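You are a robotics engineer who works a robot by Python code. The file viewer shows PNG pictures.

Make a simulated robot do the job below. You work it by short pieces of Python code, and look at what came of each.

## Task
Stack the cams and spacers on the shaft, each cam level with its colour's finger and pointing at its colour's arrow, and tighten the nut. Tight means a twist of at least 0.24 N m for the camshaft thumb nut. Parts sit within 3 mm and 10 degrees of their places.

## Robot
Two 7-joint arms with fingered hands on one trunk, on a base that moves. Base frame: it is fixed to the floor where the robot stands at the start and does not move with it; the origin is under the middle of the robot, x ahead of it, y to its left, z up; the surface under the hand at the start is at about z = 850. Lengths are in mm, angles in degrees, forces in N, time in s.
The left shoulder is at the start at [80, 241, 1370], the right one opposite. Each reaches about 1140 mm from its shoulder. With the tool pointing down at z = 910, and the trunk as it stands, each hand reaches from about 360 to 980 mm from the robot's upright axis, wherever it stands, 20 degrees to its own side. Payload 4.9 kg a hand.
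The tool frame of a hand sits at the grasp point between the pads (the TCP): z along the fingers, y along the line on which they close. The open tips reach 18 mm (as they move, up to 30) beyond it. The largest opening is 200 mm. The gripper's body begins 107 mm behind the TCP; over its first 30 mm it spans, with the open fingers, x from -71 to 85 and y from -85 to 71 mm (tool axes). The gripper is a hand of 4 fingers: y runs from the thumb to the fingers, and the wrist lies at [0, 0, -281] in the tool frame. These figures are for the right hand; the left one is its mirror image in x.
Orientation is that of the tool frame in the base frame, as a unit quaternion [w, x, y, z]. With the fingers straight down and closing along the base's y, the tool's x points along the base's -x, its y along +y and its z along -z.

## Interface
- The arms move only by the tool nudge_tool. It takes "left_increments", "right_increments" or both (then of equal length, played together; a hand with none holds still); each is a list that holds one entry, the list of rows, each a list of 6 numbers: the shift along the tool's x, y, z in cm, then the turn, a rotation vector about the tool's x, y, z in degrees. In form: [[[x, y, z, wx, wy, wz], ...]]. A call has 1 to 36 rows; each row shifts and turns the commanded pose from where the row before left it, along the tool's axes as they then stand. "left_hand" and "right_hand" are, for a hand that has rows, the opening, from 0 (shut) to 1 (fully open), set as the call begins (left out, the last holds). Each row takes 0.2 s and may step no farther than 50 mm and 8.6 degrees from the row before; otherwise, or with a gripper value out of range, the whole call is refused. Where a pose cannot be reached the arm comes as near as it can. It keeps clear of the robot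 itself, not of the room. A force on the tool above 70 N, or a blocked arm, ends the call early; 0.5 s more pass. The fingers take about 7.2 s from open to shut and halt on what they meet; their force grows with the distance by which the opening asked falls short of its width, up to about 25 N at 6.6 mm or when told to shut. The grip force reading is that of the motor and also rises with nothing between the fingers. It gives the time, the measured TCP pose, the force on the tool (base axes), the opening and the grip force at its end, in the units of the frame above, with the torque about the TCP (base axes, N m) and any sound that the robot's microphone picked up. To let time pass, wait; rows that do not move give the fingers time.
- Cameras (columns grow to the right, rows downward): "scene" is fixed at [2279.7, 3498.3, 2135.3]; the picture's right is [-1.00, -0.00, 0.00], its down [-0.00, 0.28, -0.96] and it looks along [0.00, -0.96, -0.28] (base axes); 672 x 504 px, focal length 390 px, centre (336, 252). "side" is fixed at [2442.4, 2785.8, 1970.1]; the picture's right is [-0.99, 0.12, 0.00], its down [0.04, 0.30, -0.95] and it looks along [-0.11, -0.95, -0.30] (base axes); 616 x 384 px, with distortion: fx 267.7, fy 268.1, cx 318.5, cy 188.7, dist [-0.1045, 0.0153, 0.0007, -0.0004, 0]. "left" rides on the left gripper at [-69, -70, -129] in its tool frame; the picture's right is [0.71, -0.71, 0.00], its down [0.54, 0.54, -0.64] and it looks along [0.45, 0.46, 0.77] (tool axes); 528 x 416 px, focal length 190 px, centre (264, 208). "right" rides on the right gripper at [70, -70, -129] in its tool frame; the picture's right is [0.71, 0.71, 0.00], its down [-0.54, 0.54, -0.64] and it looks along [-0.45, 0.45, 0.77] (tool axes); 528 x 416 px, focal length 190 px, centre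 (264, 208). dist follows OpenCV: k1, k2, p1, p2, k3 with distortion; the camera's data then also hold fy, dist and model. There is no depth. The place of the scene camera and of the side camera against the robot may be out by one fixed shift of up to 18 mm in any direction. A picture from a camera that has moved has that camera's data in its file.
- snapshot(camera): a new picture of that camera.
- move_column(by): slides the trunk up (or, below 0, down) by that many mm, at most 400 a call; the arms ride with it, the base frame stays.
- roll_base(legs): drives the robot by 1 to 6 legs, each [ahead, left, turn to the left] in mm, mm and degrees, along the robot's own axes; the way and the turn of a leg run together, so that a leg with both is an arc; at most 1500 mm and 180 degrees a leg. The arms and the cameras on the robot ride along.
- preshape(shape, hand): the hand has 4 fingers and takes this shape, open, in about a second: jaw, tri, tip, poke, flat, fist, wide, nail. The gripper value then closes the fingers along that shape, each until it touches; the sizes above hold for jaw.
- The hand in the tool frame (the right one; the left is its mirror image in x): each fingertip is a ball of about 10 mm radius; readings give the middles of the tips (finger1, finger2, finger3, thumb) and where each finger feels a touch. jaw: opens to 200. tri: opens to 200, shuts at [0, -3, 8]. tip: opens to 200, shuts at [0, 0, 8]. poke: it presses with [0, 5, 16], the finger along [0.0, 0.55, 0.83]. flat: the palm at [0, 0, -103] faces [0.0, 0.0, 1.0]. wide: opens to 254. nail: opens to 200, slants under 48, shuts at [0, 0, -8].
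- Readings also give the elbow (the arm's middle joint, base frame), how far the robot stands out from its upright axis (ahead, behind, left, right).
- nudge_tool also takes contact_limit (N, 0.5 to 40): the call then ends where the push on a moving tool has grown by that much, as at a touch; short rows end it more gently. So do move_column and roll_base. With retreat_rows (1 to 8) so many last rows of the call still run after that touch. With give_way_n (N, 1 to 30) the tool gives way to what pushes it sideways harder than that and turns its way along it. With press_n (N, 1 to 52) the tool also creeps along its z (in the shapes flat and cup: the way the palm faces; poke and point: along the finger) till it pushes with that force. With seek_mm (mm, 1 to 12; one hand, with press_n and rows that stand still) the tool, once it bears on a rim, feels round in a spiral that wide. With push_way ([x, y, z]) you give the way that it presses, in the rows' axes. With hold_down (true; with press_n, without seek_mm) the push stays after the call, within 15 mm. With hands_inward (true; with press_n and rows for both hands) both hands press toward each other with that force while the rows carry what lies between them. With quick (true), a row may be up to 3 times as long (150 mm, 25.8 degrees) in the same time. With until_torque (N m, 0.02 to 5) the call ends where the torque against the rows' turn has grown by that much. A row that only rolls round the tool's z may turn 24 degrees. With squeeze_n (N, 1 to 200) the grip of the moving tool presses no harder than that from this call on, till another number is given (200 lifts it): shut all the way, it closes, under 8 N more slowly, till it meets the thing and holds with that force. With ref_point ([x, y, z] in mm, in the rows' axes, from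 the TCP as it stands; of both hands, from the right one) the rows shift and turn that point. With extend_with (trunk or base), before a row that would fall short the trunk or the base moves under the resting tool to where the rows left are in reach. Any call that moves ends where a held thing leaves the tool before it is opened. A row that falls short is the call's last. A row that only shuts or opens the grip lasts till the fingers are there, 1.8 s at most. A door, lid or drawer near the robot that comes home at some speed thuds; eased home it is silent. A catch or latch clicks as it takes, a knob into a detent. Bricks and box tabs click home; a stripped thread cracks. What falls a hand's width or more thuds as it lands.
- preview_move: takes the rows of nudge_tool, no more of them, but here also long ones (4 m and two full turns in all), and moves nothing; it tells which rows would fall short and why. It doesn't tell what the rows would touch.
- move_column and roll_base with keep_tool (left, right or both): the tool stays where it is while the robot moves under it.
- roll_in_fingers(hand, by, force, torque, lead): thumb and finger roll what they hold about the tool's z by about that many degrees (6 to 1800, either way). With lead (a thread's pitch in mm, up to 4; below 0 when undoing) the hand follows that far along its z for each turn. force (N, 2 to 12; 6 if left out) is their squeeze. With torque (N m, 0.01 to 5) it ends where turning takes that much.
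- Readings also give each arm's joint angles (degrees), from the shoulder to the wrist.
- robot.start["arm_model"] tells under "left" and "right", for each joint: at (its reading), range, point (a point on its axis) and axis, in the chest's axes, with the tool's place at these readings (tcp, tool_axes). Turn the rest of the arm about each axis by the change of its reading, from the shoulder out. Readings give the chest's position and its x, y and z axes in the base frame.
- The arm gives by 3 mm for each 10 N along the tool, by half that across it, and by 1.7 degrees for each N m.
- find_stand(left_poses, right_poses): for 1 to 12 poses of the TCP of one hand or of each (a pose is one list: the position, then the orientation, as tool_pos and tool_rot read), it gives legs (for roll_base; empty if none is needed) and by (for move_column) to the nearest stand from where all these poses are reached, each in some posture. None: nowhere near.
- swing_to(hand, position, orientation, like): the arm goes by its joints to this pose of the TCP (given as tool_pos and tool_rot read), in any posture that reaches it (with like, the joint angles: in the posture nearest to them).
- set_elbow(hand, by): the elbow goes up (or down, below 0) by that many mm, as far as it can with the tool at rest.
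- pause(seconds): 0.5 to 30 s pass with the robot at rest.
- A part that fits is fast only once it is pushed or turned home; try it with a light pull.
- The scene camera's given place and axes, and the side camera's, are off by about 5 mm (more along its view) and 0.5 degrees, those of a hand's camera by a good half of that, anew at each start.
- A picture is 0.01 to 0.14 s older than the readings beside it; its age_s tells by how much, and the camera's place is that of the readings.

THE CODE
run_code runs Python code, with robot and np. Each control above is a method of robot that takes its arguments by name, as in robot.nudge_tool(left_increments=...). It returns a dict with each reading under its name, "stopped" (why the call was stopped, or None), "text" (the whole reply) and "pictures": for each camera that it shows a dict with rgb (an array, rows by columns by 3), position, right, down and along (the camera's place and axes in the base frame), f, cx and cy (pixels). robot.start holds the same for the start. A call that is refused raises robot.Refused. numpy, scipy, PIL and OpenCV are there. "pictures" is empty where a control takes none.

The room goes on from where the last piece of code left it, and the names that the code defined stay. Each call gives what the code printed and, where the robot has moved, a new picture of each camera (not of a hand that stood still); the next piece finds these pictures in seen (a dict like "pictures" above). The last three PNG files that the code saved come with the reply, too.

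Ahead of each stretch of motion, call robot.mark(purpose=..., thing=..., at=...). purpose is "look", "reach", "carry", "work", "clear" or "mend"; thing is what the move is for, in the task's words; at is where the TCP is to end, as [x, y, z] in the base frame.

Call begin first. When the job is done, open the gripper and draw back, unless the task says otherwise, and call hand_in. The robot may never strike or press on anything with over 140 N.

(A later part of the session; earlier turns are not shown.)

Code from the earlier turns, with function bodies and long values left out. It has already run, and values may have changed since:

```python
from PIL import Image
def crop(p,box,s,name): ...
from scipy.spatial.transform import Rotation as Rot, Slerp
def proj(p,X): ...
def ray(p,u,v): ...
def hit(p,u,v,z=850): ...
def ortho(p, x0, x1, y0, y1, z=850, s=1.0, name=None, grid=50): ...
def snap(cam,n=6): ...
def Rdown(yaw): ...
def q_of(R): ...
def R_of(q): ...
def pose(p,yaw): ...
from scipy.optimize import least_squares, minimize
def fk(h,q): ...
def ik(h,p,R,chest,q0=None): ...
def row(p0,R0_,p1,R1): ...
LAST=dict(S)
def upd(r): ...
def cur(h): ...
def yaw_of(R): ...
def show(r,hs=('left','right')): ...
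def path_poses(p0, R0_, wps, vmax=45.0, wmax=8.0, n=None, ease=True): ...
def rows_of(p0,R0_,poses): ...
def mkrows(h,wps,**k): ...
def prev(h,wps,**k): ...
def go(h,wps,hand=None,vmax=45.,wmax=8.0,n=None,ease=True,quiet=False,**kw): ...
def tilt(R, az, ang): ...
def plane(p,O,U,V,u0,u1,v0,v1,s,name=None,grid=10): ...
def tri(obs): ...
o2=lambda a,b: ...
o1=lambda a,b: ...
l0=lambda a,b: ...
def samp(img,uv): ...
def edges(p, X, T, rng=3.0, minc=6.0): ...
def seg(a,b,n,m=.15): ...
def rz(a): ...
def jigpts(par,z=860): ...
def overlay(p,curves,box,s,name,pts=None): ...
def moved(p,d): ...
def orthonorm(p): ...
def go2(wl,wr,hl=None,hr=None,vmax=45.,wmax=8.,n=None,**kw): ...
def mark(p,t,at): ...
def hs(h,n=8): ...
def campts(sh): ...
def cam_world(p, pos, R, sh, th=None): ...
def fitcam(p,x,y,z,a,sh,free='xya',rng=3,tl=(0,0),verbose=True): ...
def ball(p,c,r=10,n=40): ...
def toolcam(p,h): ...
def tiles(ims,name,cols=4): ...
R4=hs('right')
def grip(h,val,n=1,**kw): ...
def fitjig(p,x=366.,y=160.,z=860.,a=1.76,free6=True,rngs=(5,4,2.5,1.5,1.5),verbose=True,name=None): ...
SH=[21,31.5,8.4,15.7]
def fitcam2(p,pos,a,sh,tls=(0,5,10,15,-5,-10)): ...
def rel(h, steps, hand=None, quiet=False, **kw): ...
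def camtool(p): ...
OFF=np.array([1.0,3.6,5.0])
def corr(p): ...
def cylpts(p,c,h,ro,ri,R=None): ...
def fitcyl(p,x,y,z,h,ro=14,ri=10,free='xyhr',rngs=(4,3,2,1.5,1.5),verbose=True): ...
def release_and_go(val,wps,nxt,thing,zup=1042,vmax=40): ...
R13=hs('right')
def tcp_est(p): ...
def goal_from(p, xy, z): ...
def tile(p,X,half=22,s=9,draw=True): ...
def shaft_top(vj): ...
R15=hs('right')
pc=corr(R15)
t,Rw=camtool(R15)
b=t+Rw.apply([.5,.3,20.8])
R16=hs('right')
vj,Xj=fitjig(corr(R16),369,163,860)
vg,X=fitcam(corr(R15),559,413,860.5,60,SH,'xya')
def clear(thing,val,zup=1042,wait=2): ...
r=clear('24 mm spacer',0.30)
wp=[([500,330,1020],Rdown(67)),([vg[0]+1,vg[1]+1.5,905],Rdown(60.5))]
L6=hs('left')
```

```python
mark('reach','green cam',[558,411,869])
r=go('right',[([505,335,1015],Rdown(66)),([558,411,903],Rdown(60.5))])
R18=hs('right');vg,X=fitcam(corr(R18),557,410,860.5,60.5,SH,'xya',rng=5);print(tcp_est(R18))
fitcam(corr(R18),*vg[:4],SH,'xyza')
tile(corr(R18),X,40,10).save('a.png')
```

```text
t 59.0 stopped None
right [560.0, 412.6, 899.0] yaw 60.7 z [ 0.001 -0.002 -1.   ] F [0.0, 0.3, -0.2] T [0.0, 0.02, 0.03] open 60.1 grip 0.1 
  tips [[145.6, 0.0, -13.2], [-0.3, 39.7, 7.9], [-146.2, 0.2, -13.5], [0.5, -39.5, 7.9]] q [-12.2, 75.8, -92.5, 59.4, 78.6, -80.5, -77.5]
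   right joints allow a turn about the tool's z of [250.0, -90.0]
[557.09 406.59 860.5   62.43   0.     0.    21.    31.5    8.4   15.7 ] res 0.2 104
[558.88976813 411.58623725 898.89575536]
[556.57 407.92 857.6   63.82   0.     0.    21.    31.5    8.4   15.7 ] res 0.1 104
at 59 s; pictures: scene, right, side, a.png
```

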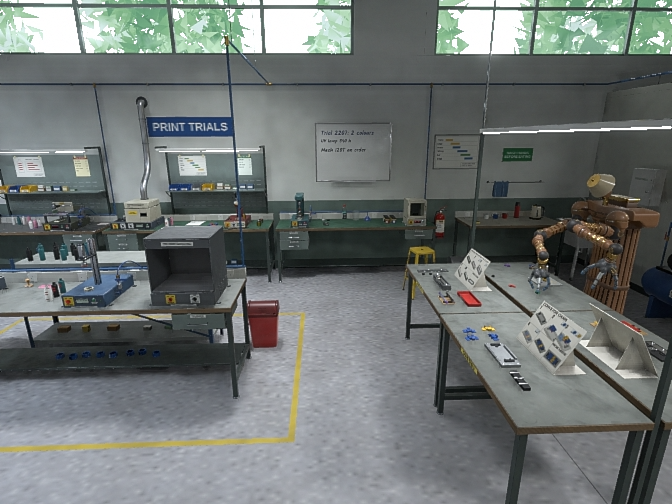

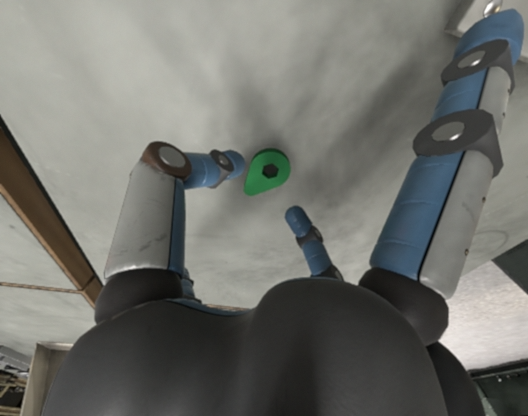

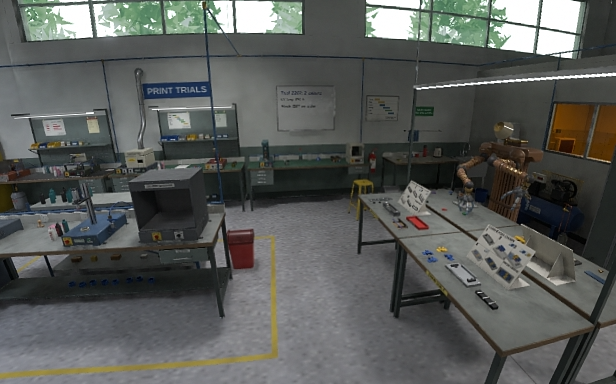

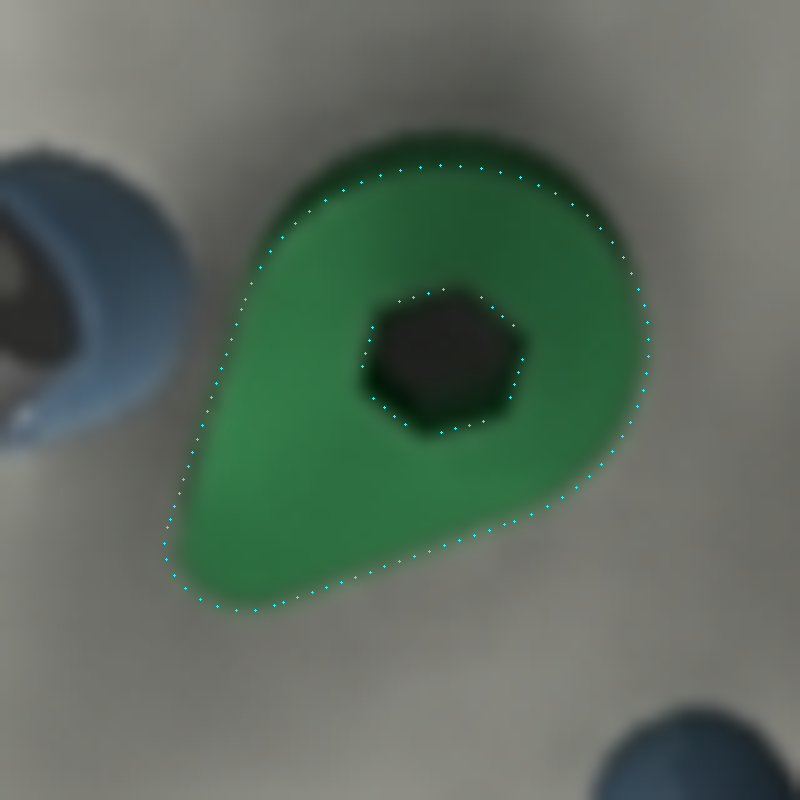

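```python
def fitcam3(p,pos,a,free='xyab',tl=(0,0),rngs=(3,2,1.5,1.2,1.2),verbose=True,hole=True):
    v=np.r_[pos,a,tl,0.,0.].astype(float)
    idx=[i for k,ii in dict(x=[0],y=[1],z=[2],a=[3],t=[4,5],p=[5],b=[6,7]).items() if k in free for i in ii]
    def W(v,sel=None):
        R=rz(v[3])*Rot.from_rotvec(np.radians([v[4],v[5],0]))
        X,T,face=cam_world(p,v[:3],R,[21+v[6],31.5,8.4+v[6],16+v[7]]);B=X-R.apply([0,0,10])
        if sel is None:
            uv=proj(p,X);t=proj(p,X+.2*T)-uv;t/=np.linalg.norm(t,axis=1,keepdims=True);dd=proj(p,B)-uv;sep=abs(dd[:,0]*t[:,1]-dd[:,1]*t[:,0])
            outer=np.arange(len(X))<86
            sel=(((~face)|(sep>2.5))&(outer|hole),face&outer)
        return np.vstack([X[sel[0]],B[sel[1]]]),np.vstack([T[sel[0]],T[sel[1]]]),sel
    for it,rg in enumerate(rngs):
        X,T,sel=W(v);m,n,st,ok=edges(p,X,T,rg,4)
        def f(q):
            w=v.copy();w[idx]=q;return np.r_[((proj(p,W(w,sel)[0])-m)*n).sum(1)[ok],.05*w[6:]]
        rr=least_squares(f,v[idx],loss='cauchy',f_scale=.6 if it<2 else .25);v[idx]=rr.x
    if verbose:print('cam',v.round(2),'res',np.median(abs(rr.fun)).round(2),ok.sum(),'tool',camtool(p)[1].inv().apply(v[:3]-camtool(p)[0]).round(2)-OFF)
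    return v,W(v)[0]
fitcam3(corr(R4),[626,-313,860.5],-36)
vg,X=fitcam3(corr(R18),[557,406.6,860.5],63)
def pick_cam(p,v,yaw=None,off=1.5):
    yaw=v[3] if yaw is None else yaw
    xy=v[:2]+off*np.array([np.cos(np.radians(v[3])),np.sin(np.radians(v[3]))])
    g=goal_from(p,xy,876);p0,Rc=cur('right')
    poses=path_poses(p0,Rc,[(g,Rdown(yaw))],vmax=5,ease=False)+[(g-[0,0,2*i],Rdown(yaw)) for i in range(1,7)]
    r=upd(robot.nudge_tool(right_increments=[rows_of(p0,Rc,poses)],contact_limit=2.5));show(r,['right']);return r
r=pick_cam(R18,vg)
if r['stopped'] and r['right_tool_pos'][2]<872:
    r=grip('right',0,squeeze_n=10)
R19=hs('right');v,X=fitcam3(corr(R19),[557,406.6,860.5],63);tile(corr(R19),X,40,10).save('a.png')
```

```text
cam [ 625.04 -314.2   860.5   -35.66    0.      0.     -0.48   -0.25] res 0.19 120 tool [ 1.92 -2.14  8.2 ]
cam [556.98 406.54 860.5   63.63   0.     0.    -0.55  -0.3 ] res 0.11 124 tool [ 5.35 -0.79 38.39]
t 61.6 stopped stopped in row 11 (right hand): the force on the tool changed by as much as was asked; the commanded pose now lies on the row's line, as far along as the tool got
right [558.9, 408.8, 868.8] yaw 63.2 z [-0.004  0.002 -1.   ] F [-0.4, -0.2, 1.0] T [0.03, 0.02, 0.01] open 60.4 grip 0.1 
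  tips [[145.6, 0.0, -13.2], [-0.3, 39.7, 7.9], [-146.2, 0.2, -13.5], [0.5, -39.5, 7.9]] q [-12.4, 73.5, -92.8, 57.9, 77.4, -78.6, -81.0]
   right_touch [None, [2.0, 38.1, 20.1], None, [2.7, -42.2, 18.7]]
   right joints allow a turn about the tool's z of [260.0, -90.0]
   stopped in row 11 (right hand) the force on the tool changed by as much as was asked; the commanded pose now lies on the row's line, as far along as the tool got
t 64.0 stopped None
right [557.1, 407.8, 869.9] yaw 63.2 z [-0.     0.004 -1.   ] F [0.2, -0.2, -0.5] T [0.01, -0.01, -0.02] open 38.7 grip 10.2 
  tips [[118.9, 0.4, 5.3], [-0.3, 26.5, 8.4], [-116.8, -0.3, 5.4], [-0.8, -28.2, 7.3]] q [-12.2, 73.6, -92.9, 58.4, 77.3, -78.6, -80.8]
   left_mean force [-0.19, 0.0, -0.01]
   right_mean force [-0.04, 0.12, 0.73]
   right_touch [None, [0.2, 19.7, 9.4], None, [1.5, -20.5, 8.0]]
   right joints allow a turn about the tool's z of [260.0, -90.0]
cam [557.72 405.71 860.5   62.49   0.     0.    -0.59  -0.46] res 0.1 111 tool [ 2.41 -1.12  7.26]
at 64 s; pictures: scene, right, side, a.png
```

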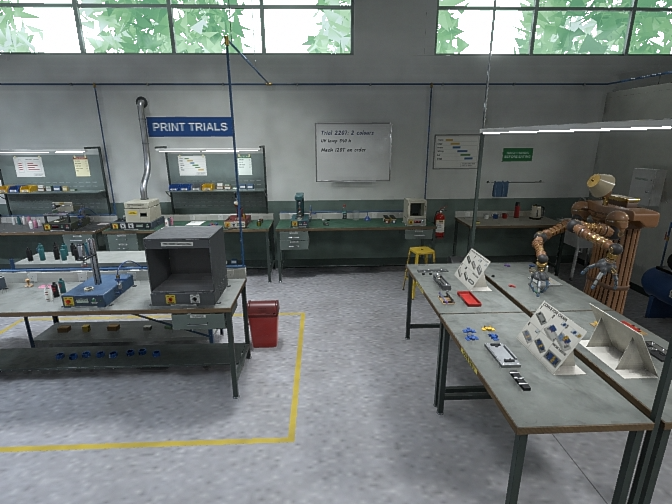

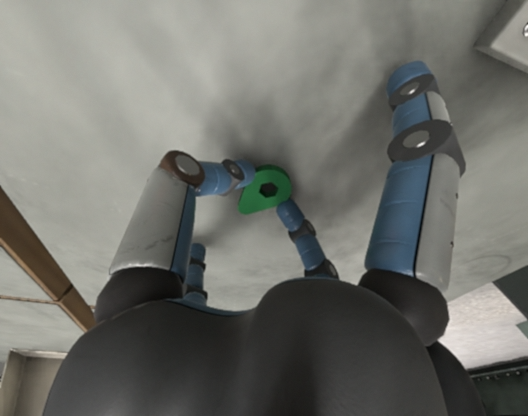

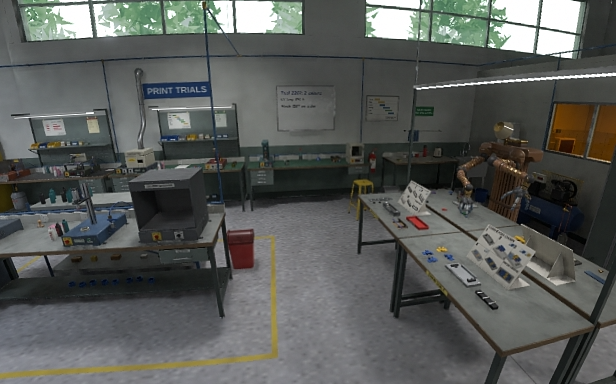

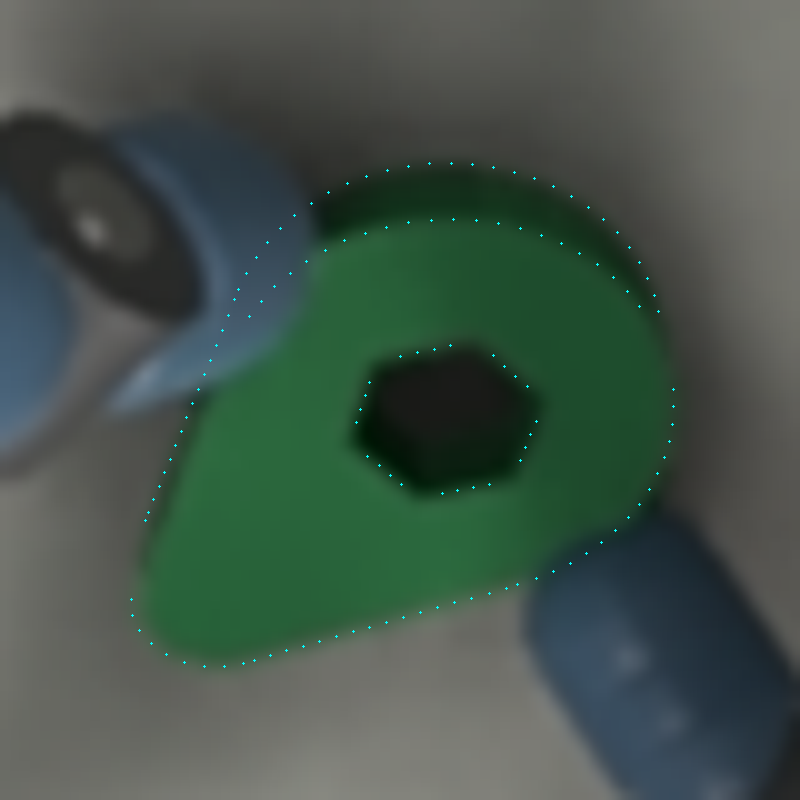

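```python
vs,_=fitcam(corr(R4),625,-314,859.7,-36,SH,'xyas');vs,_=fitcam(corr(R18),557,406.5,860.5,63.6,SH,'xyas')
p0,Rc=cur('right')
wp=[(p0+[0,0,14],Rc),([548,392,950],Rdown(45)),([470,290,1040],Rdown(-20)),([370.3,163,1048],Rdown(-87.8))]
rows=rows_of(p0,Rc,[(p0+[0,0,5],Rc)]+path_poses(p0+[0,0,5],Rc,wp))
t=robot.preview_move(right_increments=[rows])['text'];print(len(rows),t)
def held_cam(p,a,zt=9.3,name='a.png'):
    pc=corr(p);t,Rw=camtool(p)
    vj,Xj=fitjig(pc,370,164,860.5)
    v,X=fitcam(pc,*(t+Rw.apply([1.3,0,zt])),a,SH,'xya')
    v2,X2=fitcam(pc,*v[:4],SH,'xyzat',rng=2)
    st=shaft_top(vj);print('shaft top',st.round(2),'tcp',t.round(2),'delta',(st-v[:3]).round(2),'tool',Rw.inv().apply(v[:3]-t).round(2))
    overlay(pc,[X,Xj],(190,100,340,240),7,name);return vj,v
SH=[20.8,30.5,8.2,15.6]
if t.startswith('every'):
    mark('carry','green cam',[370.3,163,922])
    r=upd(robot.nudge_tool(right_increments=[rows]));show(r,['right'])
    R20=hs('right');vj,v=held_cam(R20,-88)
```

```text
[ 625.78 -314.59  859.7   -36.73    0.      0.     21.15   30.91    8.35   15.64] res 0.08 110
[557.13 406.48 860.5   63.78   0.     0.    20.72  31.05   8.05  15.67] res 0.1 104
23 every row is in reach
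right fingertips at the last pose, as now bent (base frame): [[367.0, 282.0, 1043.0], [398.0, 164.0, 1040.0], [376.0, 46.0, 1043.0], [344.0, 162.0, 1041.0]]
t 69.2 stopped None
right [369.8, 162.1, 1049.5] yaw -87.7 z [-0.001 -0.001 -1.   ] F [0.7, -0.1, -0.5] T [0.02, -0.02, -0.05] open 38.7 grip 9.8 
  tips [[116.2, -0.3, 6.4], [-0.3, 26.5, 8.4], [-115.5, -0.3, 6.2], [-0.8, -28.2, 7.3]] q [25.3, 79.3, -89.1, 125.9, 81.8, -96.9, 98.0]
   right_touch [None, [-0.1, 20.3, 8.3], None, [0.9, -22.1, 8.8]]
   right joints allow a turn about the tool's z of [80.0, -270.0]
jig [371.33 162.4  862.91   2.2    0.4    0.07] res 0.1 165
[ 369.77  163.47 1040.58  -87.67    0.      0.     20.8    30.5     8.2    15.6 ] res 0.3 81
[ 367.69  164.94 1043.65  -86.43   -0.09    0.85   20.8    30.5     8.2    15.6 ] res 0.16 80
shaft top [ 371.51  161.4  1007.91] tcp [ 370.25  162.33 1049.88] delta [  1.73  -2.07 -32.67] tool [ 1.17 -0.39  9.3 ]
at 69 s; pictures: scene, right, side, a.png
```

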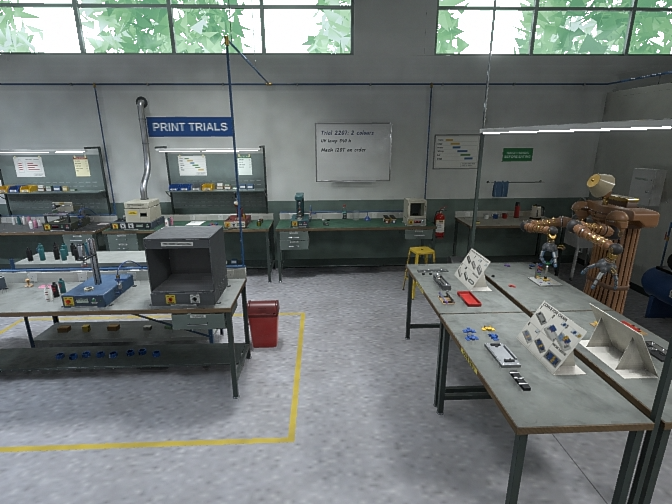

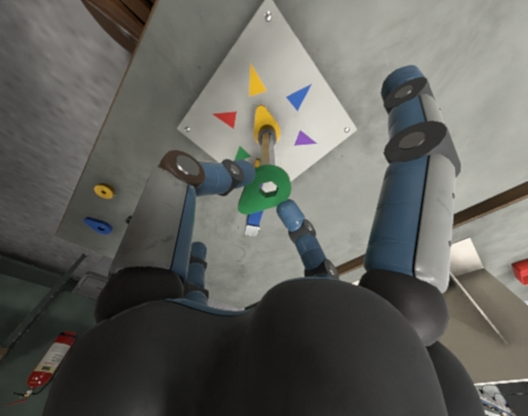

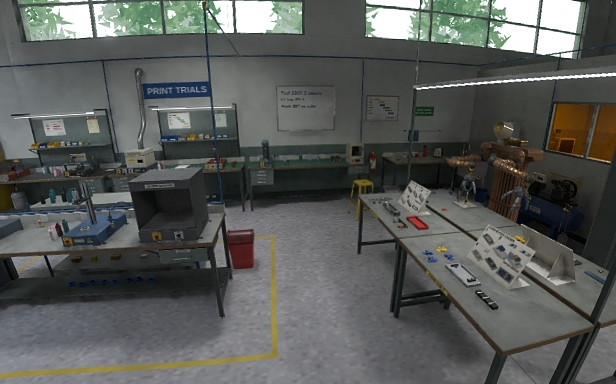

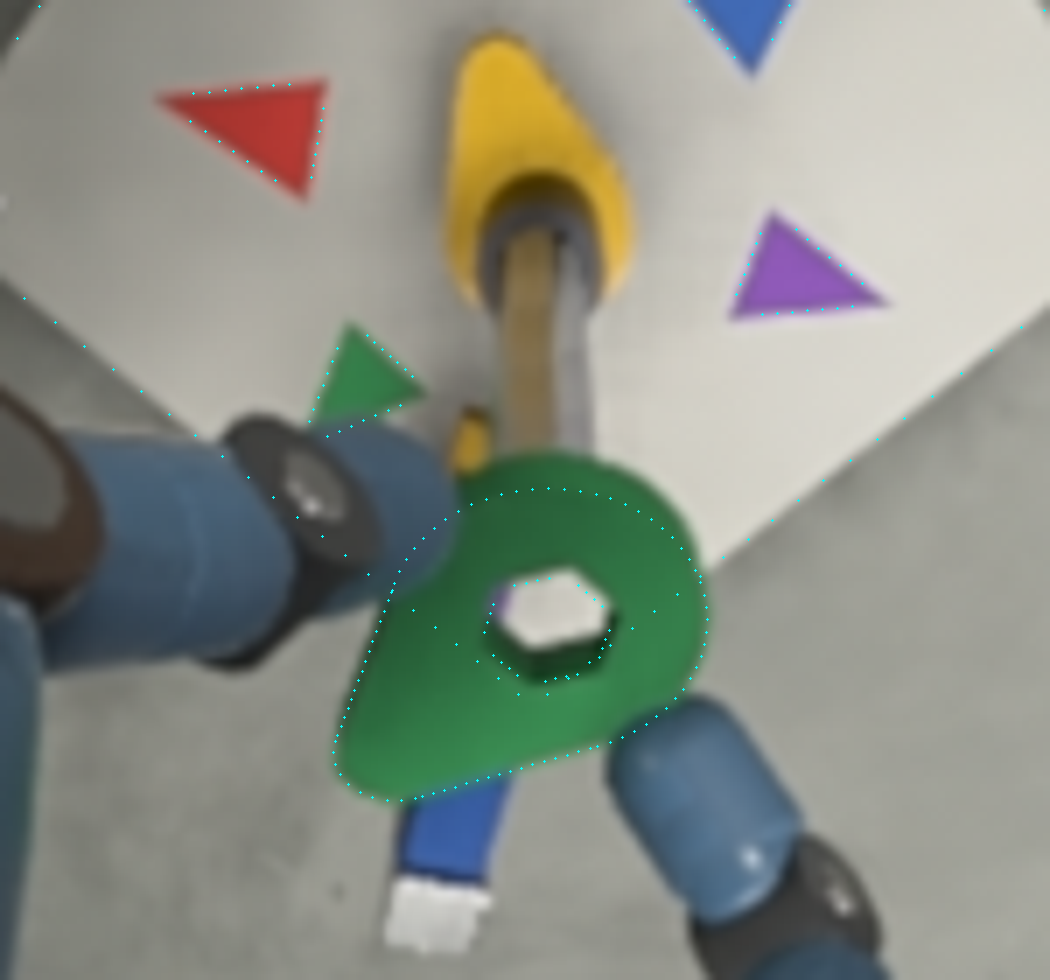

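```python
def thread(dx,dy,dyaw,zb,lim=5,extra=17):
    # zb: part's underside below the TCP
    z=cur('right')[0][2];zc=1002+zb+2;n=max(2,int(np.ceil((z-zc)/5)));k=min(3,n)
    st=[((dx/k,dy/k,-(z-zc)/n,dyaw/k) if i<k else (0,0,-(z-zc)/n)) for i in range(n)]
    return rel('right',st+[(0,0,-2)]*5+[(0,0,-3)]*int(round((extra-8)/3)),contact_limit=lim)
def slide(zend,lim=6,slow=0):
    F=np.array(LAST['right_force']);D=cur('right')[0][2]-zend;n=max(1,int(np.ceil(D/5)))
    return rel('right',[(.15*F[0],.15*F[1],-D/n)]+[(0,0,-D/n)]*(n-1)+[(0,0,-2)]*slow,contact_limit=lim)
r=thread(.5,0,0,19)
R21=hs('right');vj,Xj=fitjig(corr(R21),370,163,861);overlay(R21,[],(190,100,340,240),7,'a.png')
```

```text
t 72.3 stopped None
right [372.1, 161.6, 1002.8] yaw -87.4 z [-0.004 -0.002 -1.   ] F [-0.6, -2.4, 1.0] T [-0.04, 0.0, 0.0] open 38.3 grip 10.2 
  tips [[115.3, -0.5, 5.9], [-0.8, 26.5, 7.7], [-115.5, -0.3, 6.2], [-0.8, -28.2, 7.3]] q [26.0, 76.1, -93.6, 124.8, 76.6, -95.0, 96.5]
   right_touch [None, [0.1, 19.5, 9.2], None, [0.8, -20.7, 8.9]]
   right joints allow a turn about the tool's z of [80.0, -270.0]
jig [372.38 161.78 861.65   2.21   0.39   0.17] res 0.11 138
at 72 s; pictures: scene, right, side, a.png
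```

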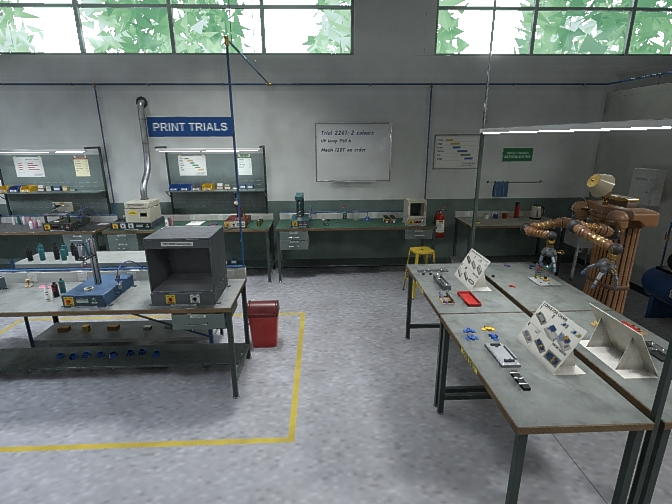

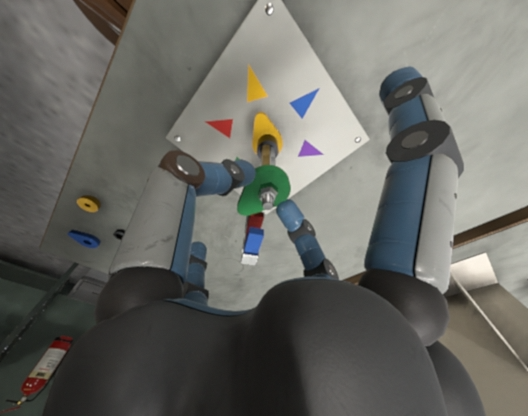

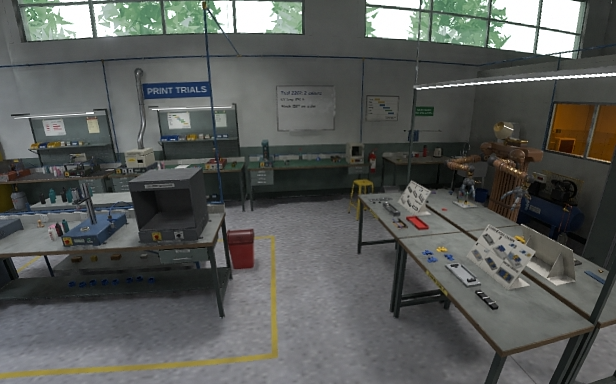

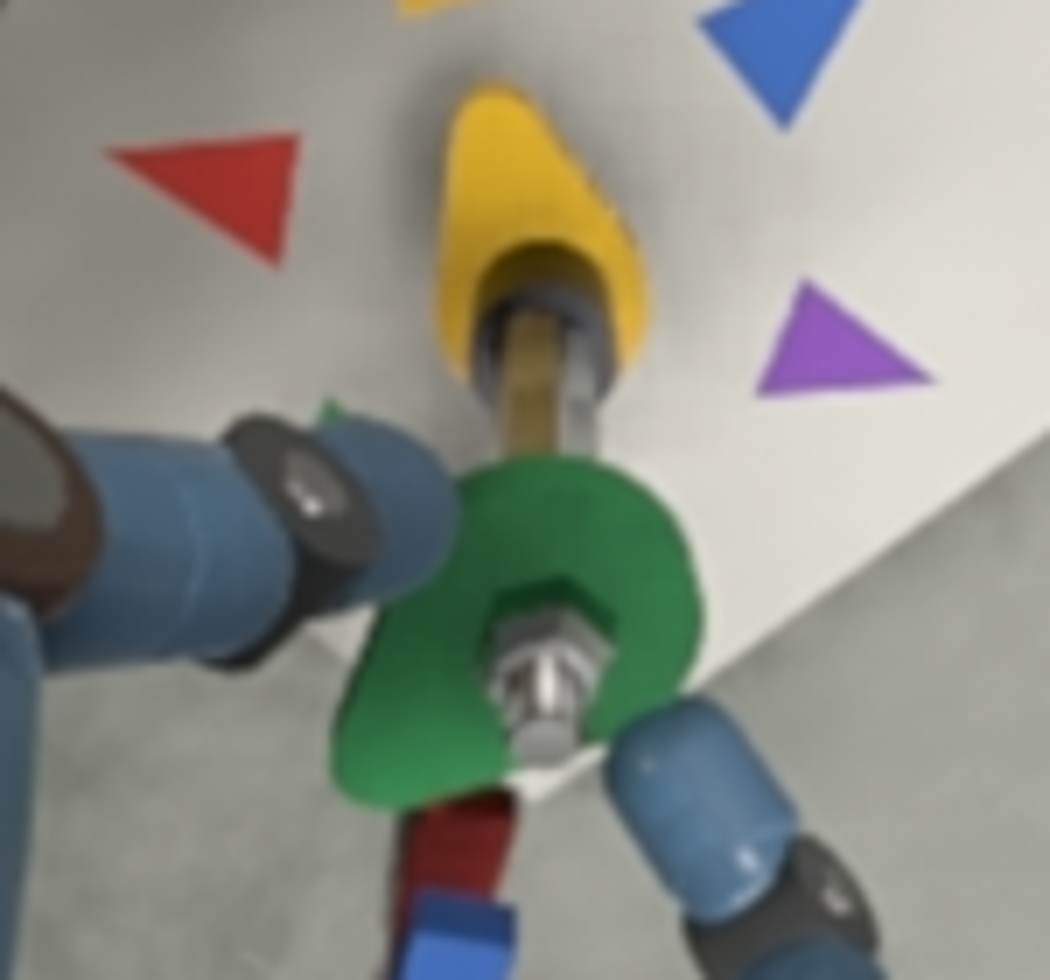

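```python
r=slide(930,lim=6,slow=5)
R22=hs('right');overlay(R22,[],(170,120,360,300),6,'a.png')
# other parts, from pictures already taken
pc=corr(R20);c=hit(pc,98,226,860.5);print(c);vb,X=fitcam(pc,268,-300,860.5,190,SH,'xya',rng=2);i1=tile(pc,X,25,8)
pc=corr(R13);c=hit(pc,358,239,855);print(c);v8,X=fitcyl(pc,c[0],c[1],850.5,8,13.6,9,free='xyh',rngs=(2,1.5,1.5));i2=tile(pc,X,20,10)
tiles([i1,i2],'b.png')
```

```text
t 76.7 stopped stopped in row 19 (right hand): the force on the tool changed by as much as was asked; the commanded pose now lies on the row's line, as far along as the tool got
right [371.7, 160.8, 926.8] yaw -87.6 z [-0.004 -0.002 -1.   ] F [-1.0, -2.2, 2.1] T [0.03, 0.04, 0.0] open 39.1 grip 9.9 
  tips [[115.3, -0.5, 5.9], [1.1, 27.4, 6.4], [-115.5, -0.3, 6.2], [-0.5, -28.6, 7.3]] q [26.8, 71.7, -101.3, 121.5, 68.6, -90.4, 94.4]
   right_touch [None, [1.3, 19.5, 8.1], None, [0.6, -22.1, 9.2]]
   right joints allow a turn about the tool's z of [90.0, -270.0]
   stopped in row 19 (right hand) the force on the tool changed by as much as was asked; the commanded pose now lies on the row's line, as far along as the tool got
[ 262.88524412 -291.39625842  860.5       ]
[ 271.12 -296.02  860.5   176.75    0.      0.     20.8    30.5     8.2    15.6 ] res 0.1 108
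[ 313.50443937 -221.84128961  855.        ]
cyl [ 311.04 -223.15  850.5     8.45   13.6     9.      0.      0.  ] res 0.11 67
at 77 s; pictures: scene, right, side, a.png, b.png
```

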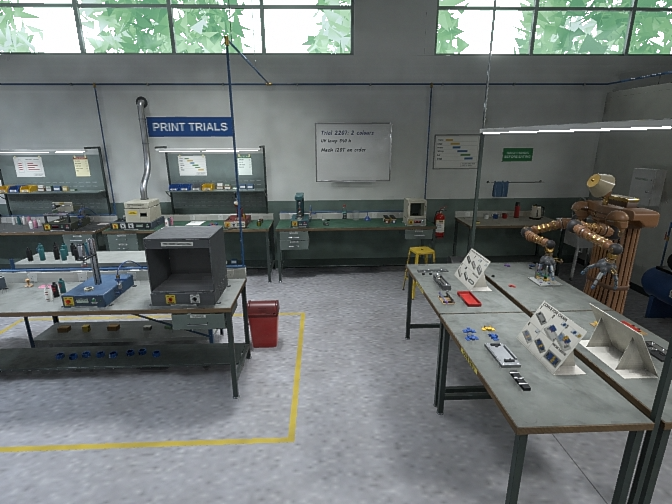

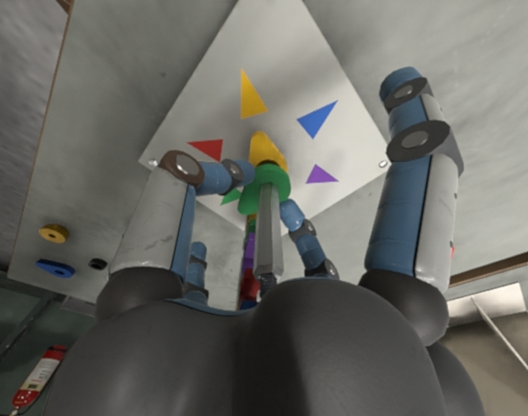

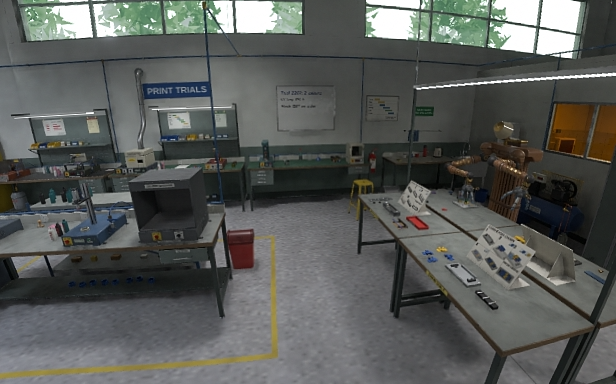

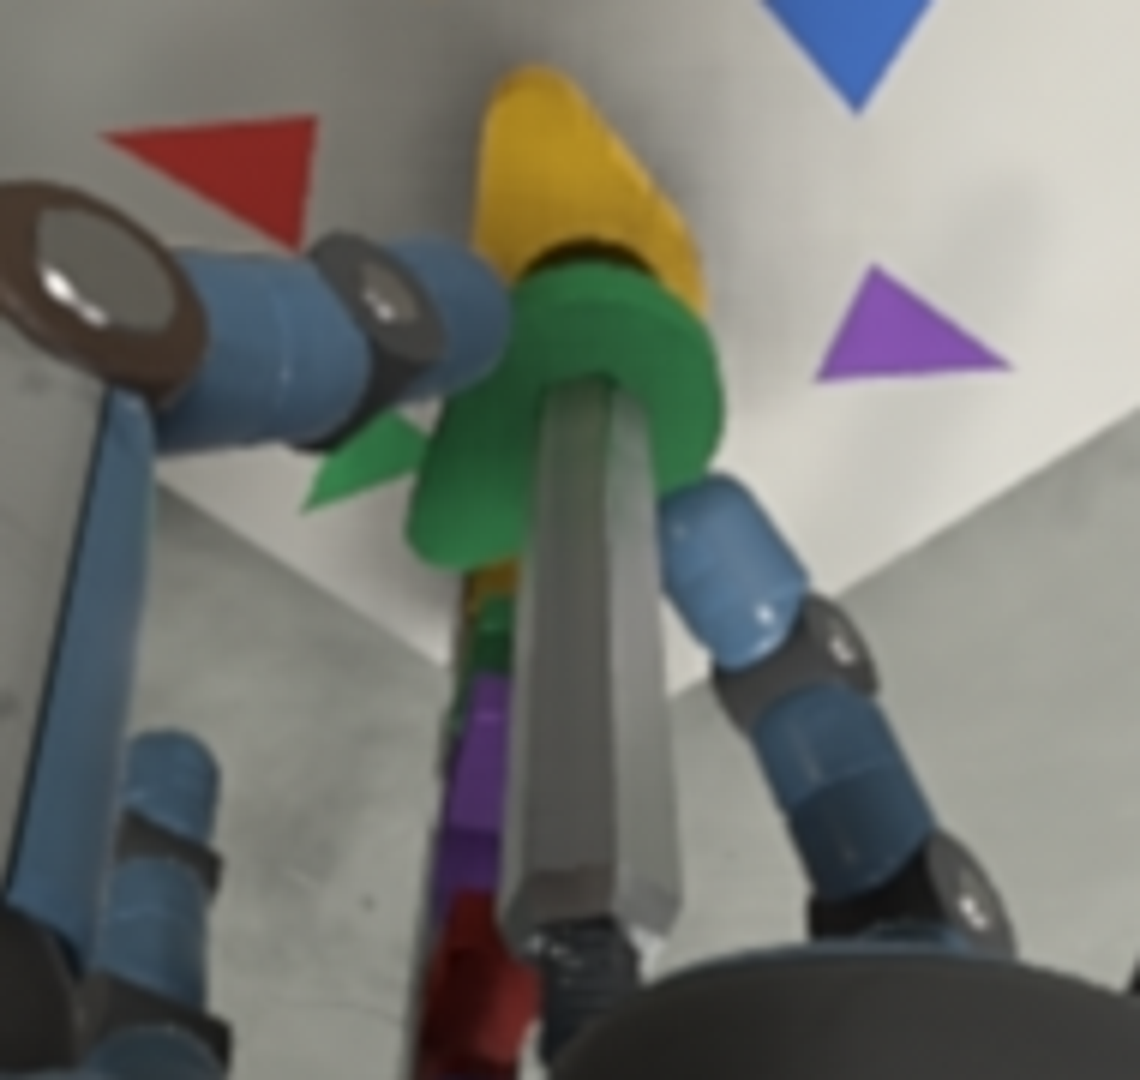

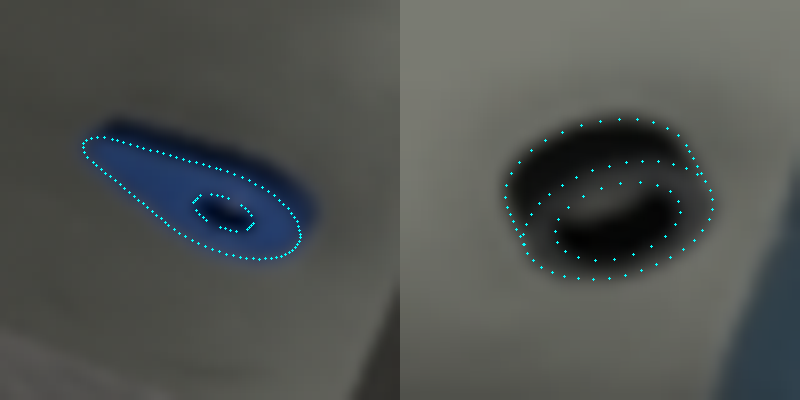

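```python
r=clear('green cam',0.25)
R23=hs('right')
wp=[([345,-70,1030],Rdown(-45)),([316,-205,950],Rdown(-18)),([311,-223,900],Rdown(-12))]
rows=mkrows('right',wp);t=robot.preview_move(right_increments=[rows+[[0,0,3.3,0,0,0]]])['text'];print(t)
if t.startswith('every'):
    mark('reach','8 mm spacer',[311,-223,869])
    r=go('right',wp,hand=0.21)
    R24=hs('right');v,X=fitcyl(corr(R24),311,-223,850.5,8.4,13.6,9,free='xyhr',rngs=(3,2,1.5,1.5));tile(corr(R24),X,30,10).save('a.png');print(tcp_est(R24))
```

```text
t 79.6 stopped None
right [372.2, 162.1, 1042.0] yaw -87.6 z [ 0.004 -0.004 -1.   ] F [-0.3, -0.3, -0.2] T [0.04, -0.02, -0.01] open 49.7 grip 0.1 
  tips [[146.1, 0.1, -13.9], [0.1, 35.1, 8.4], [-144.0, 0.1, -11.3], [0.4, -35.2, 7.9]] q [25.3, 78.3, -89.6, 125.9, 80.3, -97.2, 97.8]
   right joints allow a turn about the tool's z of [80.0, -270.0]
every row is in reach
right fingertips at the last pose, as now bent (base frame): [[168.0, -192.0, 877.0], [318.0, -188.0, 855.0], [452.0, -252.0, 875.0], [304.0, -256.0, 856.0]]
t 83.2 stopped None
right [311.0, -222.2, 898.9] yaw -11.9 z [-0.004  0.002 -1.   ] F [-0.7, 0.8, -0.4] T [0.04, -0.01, 0.01] open 41.4 grip 0.1 
  tips [[146.1, 0.1, -13.9], [-0.7, 30.3, 7.3], [-144.0, 0.1, -11.3], [-0.1, -30.8, 7.8]] q [84.9, 82.3, -118.3, 136.7, 63.6, -76.8, -20.8]
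   right joints allow a turn about the tool's z of [220.0, -170.0]
cyl [ 312.52 -223.43  850.5     7.35   11.81   11.73    0.      0.  ] res 0.3 67
[ 312.38128636 -222.45611996  898.47392715]
at 83 s; pictures: scene, right, side, a.png
```

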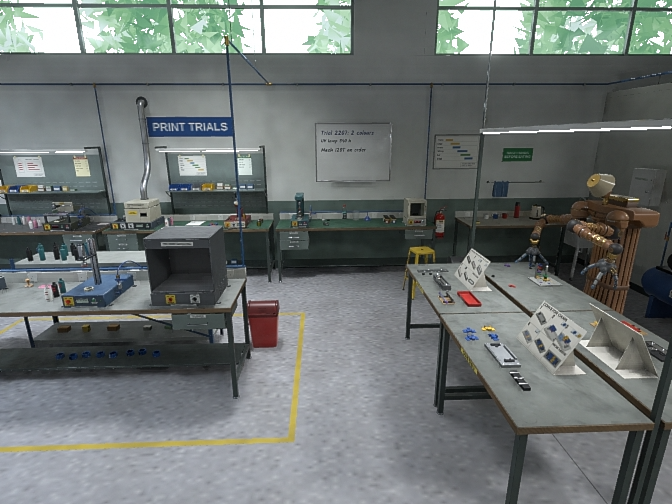

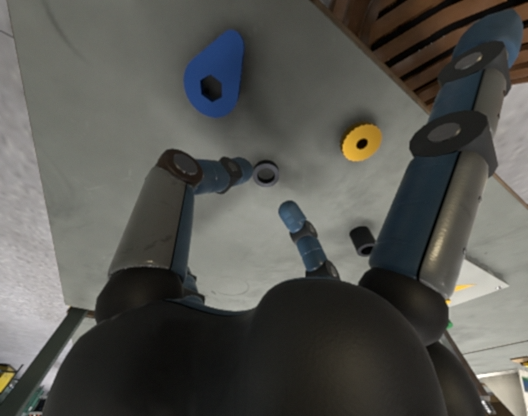

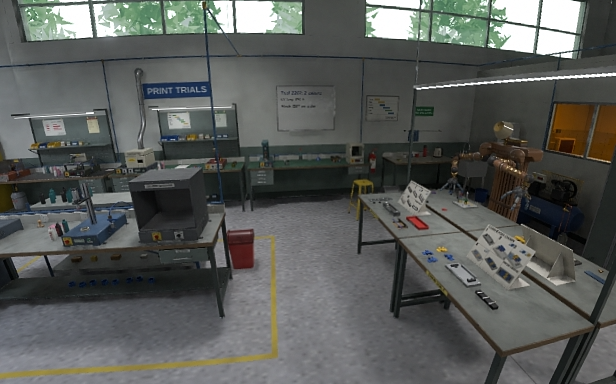

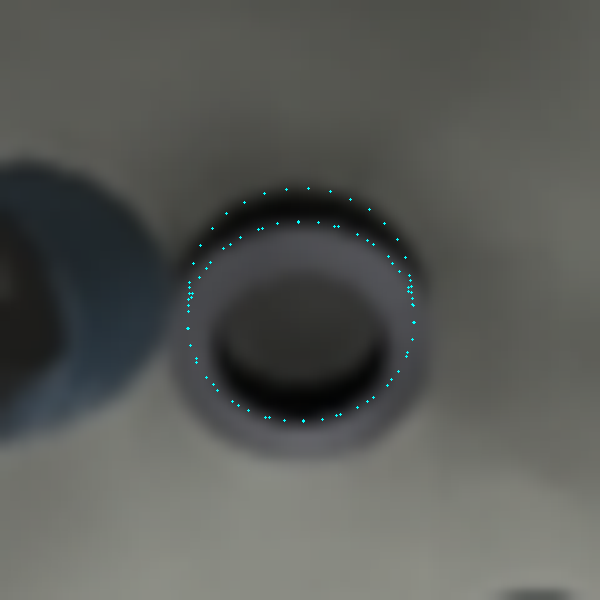

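```python
pc=corr(R24)
v,X=fitcyl(pc,314,-222.4,850.5,8,13.6,9.1,free='xyh',rngs=(1.5,1.2,1.2));i1=tile(pc,X,30,8)
vb,X=fitcam(pc,271,-297,860.5,180,SH,'xya',rng=6);vb,X=fitcam(pc,*vb[:4],SH,'xya',rng=4);i2=tile(pc,X,60,4)
g=goal_from(R24,v,875);print(g);p0,Rc=cur('right')
poses=path_poses(p0,Rc,[(g,Rdown(-12))],vmax=5,ease=False)+[(g-[0,0,2*i],Rdown(-12)) for i in range(1,7)]
r=upd(robot.nudge_tool(right_increments=[rows_of(p0,Rc,poses)],contact_limit=3.5));show(r,['right'])
if r['stopped'] and r['right_tool_pos'][2]<872.5:
    r=grip('right',0,squeeze_n=8)
R25=hs('right');pc=corr(R25);v,X=fitcyl(pc,*tcp_est(R25)[:2],850.5,8,13.6,9.1,free='xy',rngs=(2,1.5,1.2));tiles([i1,i2,tile(pc,X,30,8)],'a.png');print(tcp_est(R25))
```

```text
cyl [ 314.09 -222.41  850.5     9.28   13.6     9.1     0.      0.  ] res 0.2 78
[ 271.94 -300.62  860.5   176.96    0.      0.     20.8    30.5     8.2    15.6 ] res 0.1 110
[ 271.94 -300.62  860.5   176.96    0.      0.     20.8    30.5     8.2    15.6 ] res 0.11 110
[ 312.71261671 -222.15130882  874.96303642]
t 85.5 stopped stopped in row 9 (right hand): the force on the tool changed by as much as was asked; the commanded pose now lies on the row's line, as far along as the tool got
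right [312.8, -221.6, 870.2] yaw -12.1 z [ 0.004  0.002 -1.   ] F [-0.6, -0.1, -0.7] T [0.0, 0.03, 0.02] open 41.4 grip 0.1 
  tips [[146.1, 0.1, -13.9], [-0.7, 30.3, 7.3], [-144.0, 0.1, -11.3], [-0.1, -30.8, 7.8]] q [84.7, 80.1, -121.4, 134.7, 59.8, -75.5, -20.9]
   right joints allow a turn about the tool's z of [220.0, -170.0]
   stopped in row 9 (right hand) the force on the tool changed by as much as was asked; the commanded pose now lies on the row's line, as far along as the tool got
t 87.0 stopped None
right [313.0, -221.2, 869.8] yaw -12.1 z [ 0.004  0.002 -1.   ] F [0.0, -0.4, -0.7] T [0.0, 0.03, 0.0] open 24.4 grip 8.2 
  tips [[136.6, -0.1, -5.0], [0.0, 20.4, 7.0], [-135.3, 0.0, -4.1], [-0.5, -21.2, 7.9]] q [84.6, 80.0, -121.4, 134.5, 59.8, -75.5, -21.0]
   left_mean force [0.17, 0.22, 0.01]
   right_mean force [0.1, -0.02, 0.97]
   right_touch [None, [1.3, 12.3, 8.4], None, [-0.7, -12.9, 9.4]]
   right joints allow a turn about the tool's z of [220.0, -170.0]
cyl [ 313.53 -221.4   850.5     8.     13.6     9.1     0.      0.  ] res 0.36 61
[ 313.04077515 -221.94149749  868.29046163]
at 87 s; pictures: scene, right, side, a.png
```

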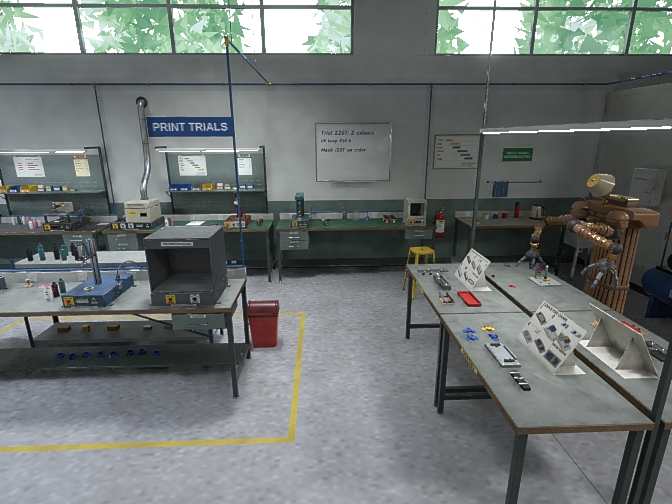

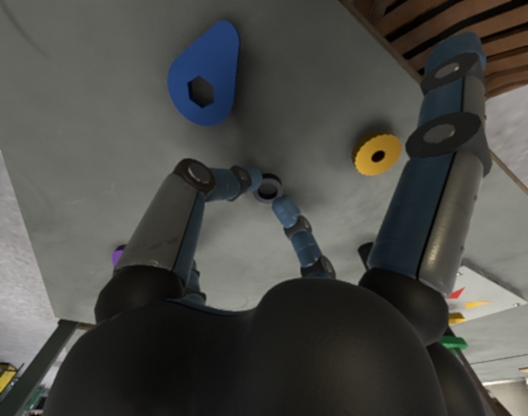

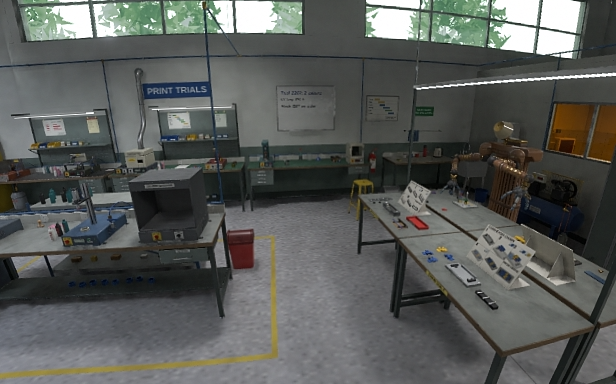

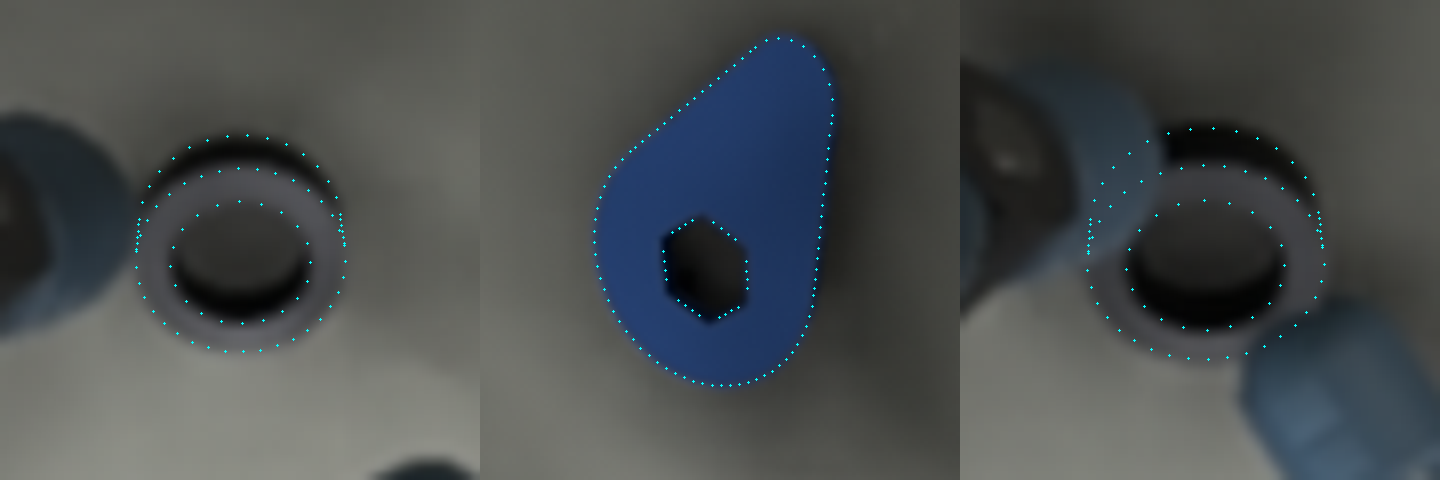

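```python
def carry(thing,wp,zend,**k):
    p0,Rc=cur('right')
    rows=rows_of(p0,Rc,[(p0+[0,0,5],Rc)]+path_poses(p0+[0,0,5],Rc,[(p0+[0,0,16],Rc)]+wp,**k))
    t=robot.preview_move(right_increments=[rows])['text'];print(len(rows),t[:300] if not t.startswith('every') else 'ok')
    if not t.startswith('every'):return None
    mark('carry',thing,[*wp[-1][0][:2],zend])
    r=upd(robot.nudge_tool(right_increments=[rows]));show(r,['right']);return r
def held_cyl(p,h,zb,name='a.png'):
    pc=corr(p);t,Rw=camtool(p);vj,Xj=fitjig(pc,370.5,163.5,861.5)
    v,X=fitcyl(pc,*(t+Rw.apply([0,0,zb])),h,13.7,9.1,free='xy',rngs=(2,1.5,1.2))
    fitcyl(pc,*v[:6],free='xyt',rngs=(1.5,1.2,1.2))
    st=shaft_top(vj)-2.0*Rw.apply([-.707,.707,0]);print('shaft top',st.round(2),'tcp',t.round(2),'delta',(st-v[:3]).round(2),'tool',Rw.inv().apply(v[:3]-t).round(2))
    tile(pc,X,45,10).save(name);return st-v[:3]
r=carry('8 mm spacer',[([330,-170,985],Rdown(-12)),([355,20,1052],Rdown(-12)),([371,163.5,1048],Rdown(-12))],937)
if r:
    R26=hs('right');dl=held_cyl(R26,9.5,18.5)
```

```text
14 ok
t 91.0 stopped None
right [369.7, 163.1, 1048.2] yaw -12.2 z [-0.002  0.002 -1.   ] F [0.2, -0.6, 0.0] T [0.03, 0.0, -0.01] open 23.7 grip 8.0 
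  tips [[115.6, -0.2, 6.5], [-0.3, 20.7, 8.4], [-115.4, 0.2, 7.3], [0.9, -19.9, 6.9]] q [25.2, 84.9, -92.5, 126.1, 84.2, -90.8, 23.4]
   right_touch [None, [0.5, 13.8, 7.7], None, [-1.6, -12.4, 8.3]]
   right joints allow a turn about the tool's z of [150.0, -190.0]
jig [372.13 164.79 861.22   2.31   0.23   0.37] res 0.1 154
cyl [ 371.34  163.51 1028.52    9.5    13.7     9.1     0.      0.  ] res 0.24 62
cyl [ 371.62  163.93 1028.52    9.5    13.7     9.1     2.45   -2.61] res 0.13 63
shaft top [ 371.37  163.12 1006.22] tcp [ 370.36  163.   1047.02] delta [  0.03  -0.39 -22.31] tool [-0.88  0.67 18.5 ]
at 91 s; pictures: scene, right, side, a.png
```

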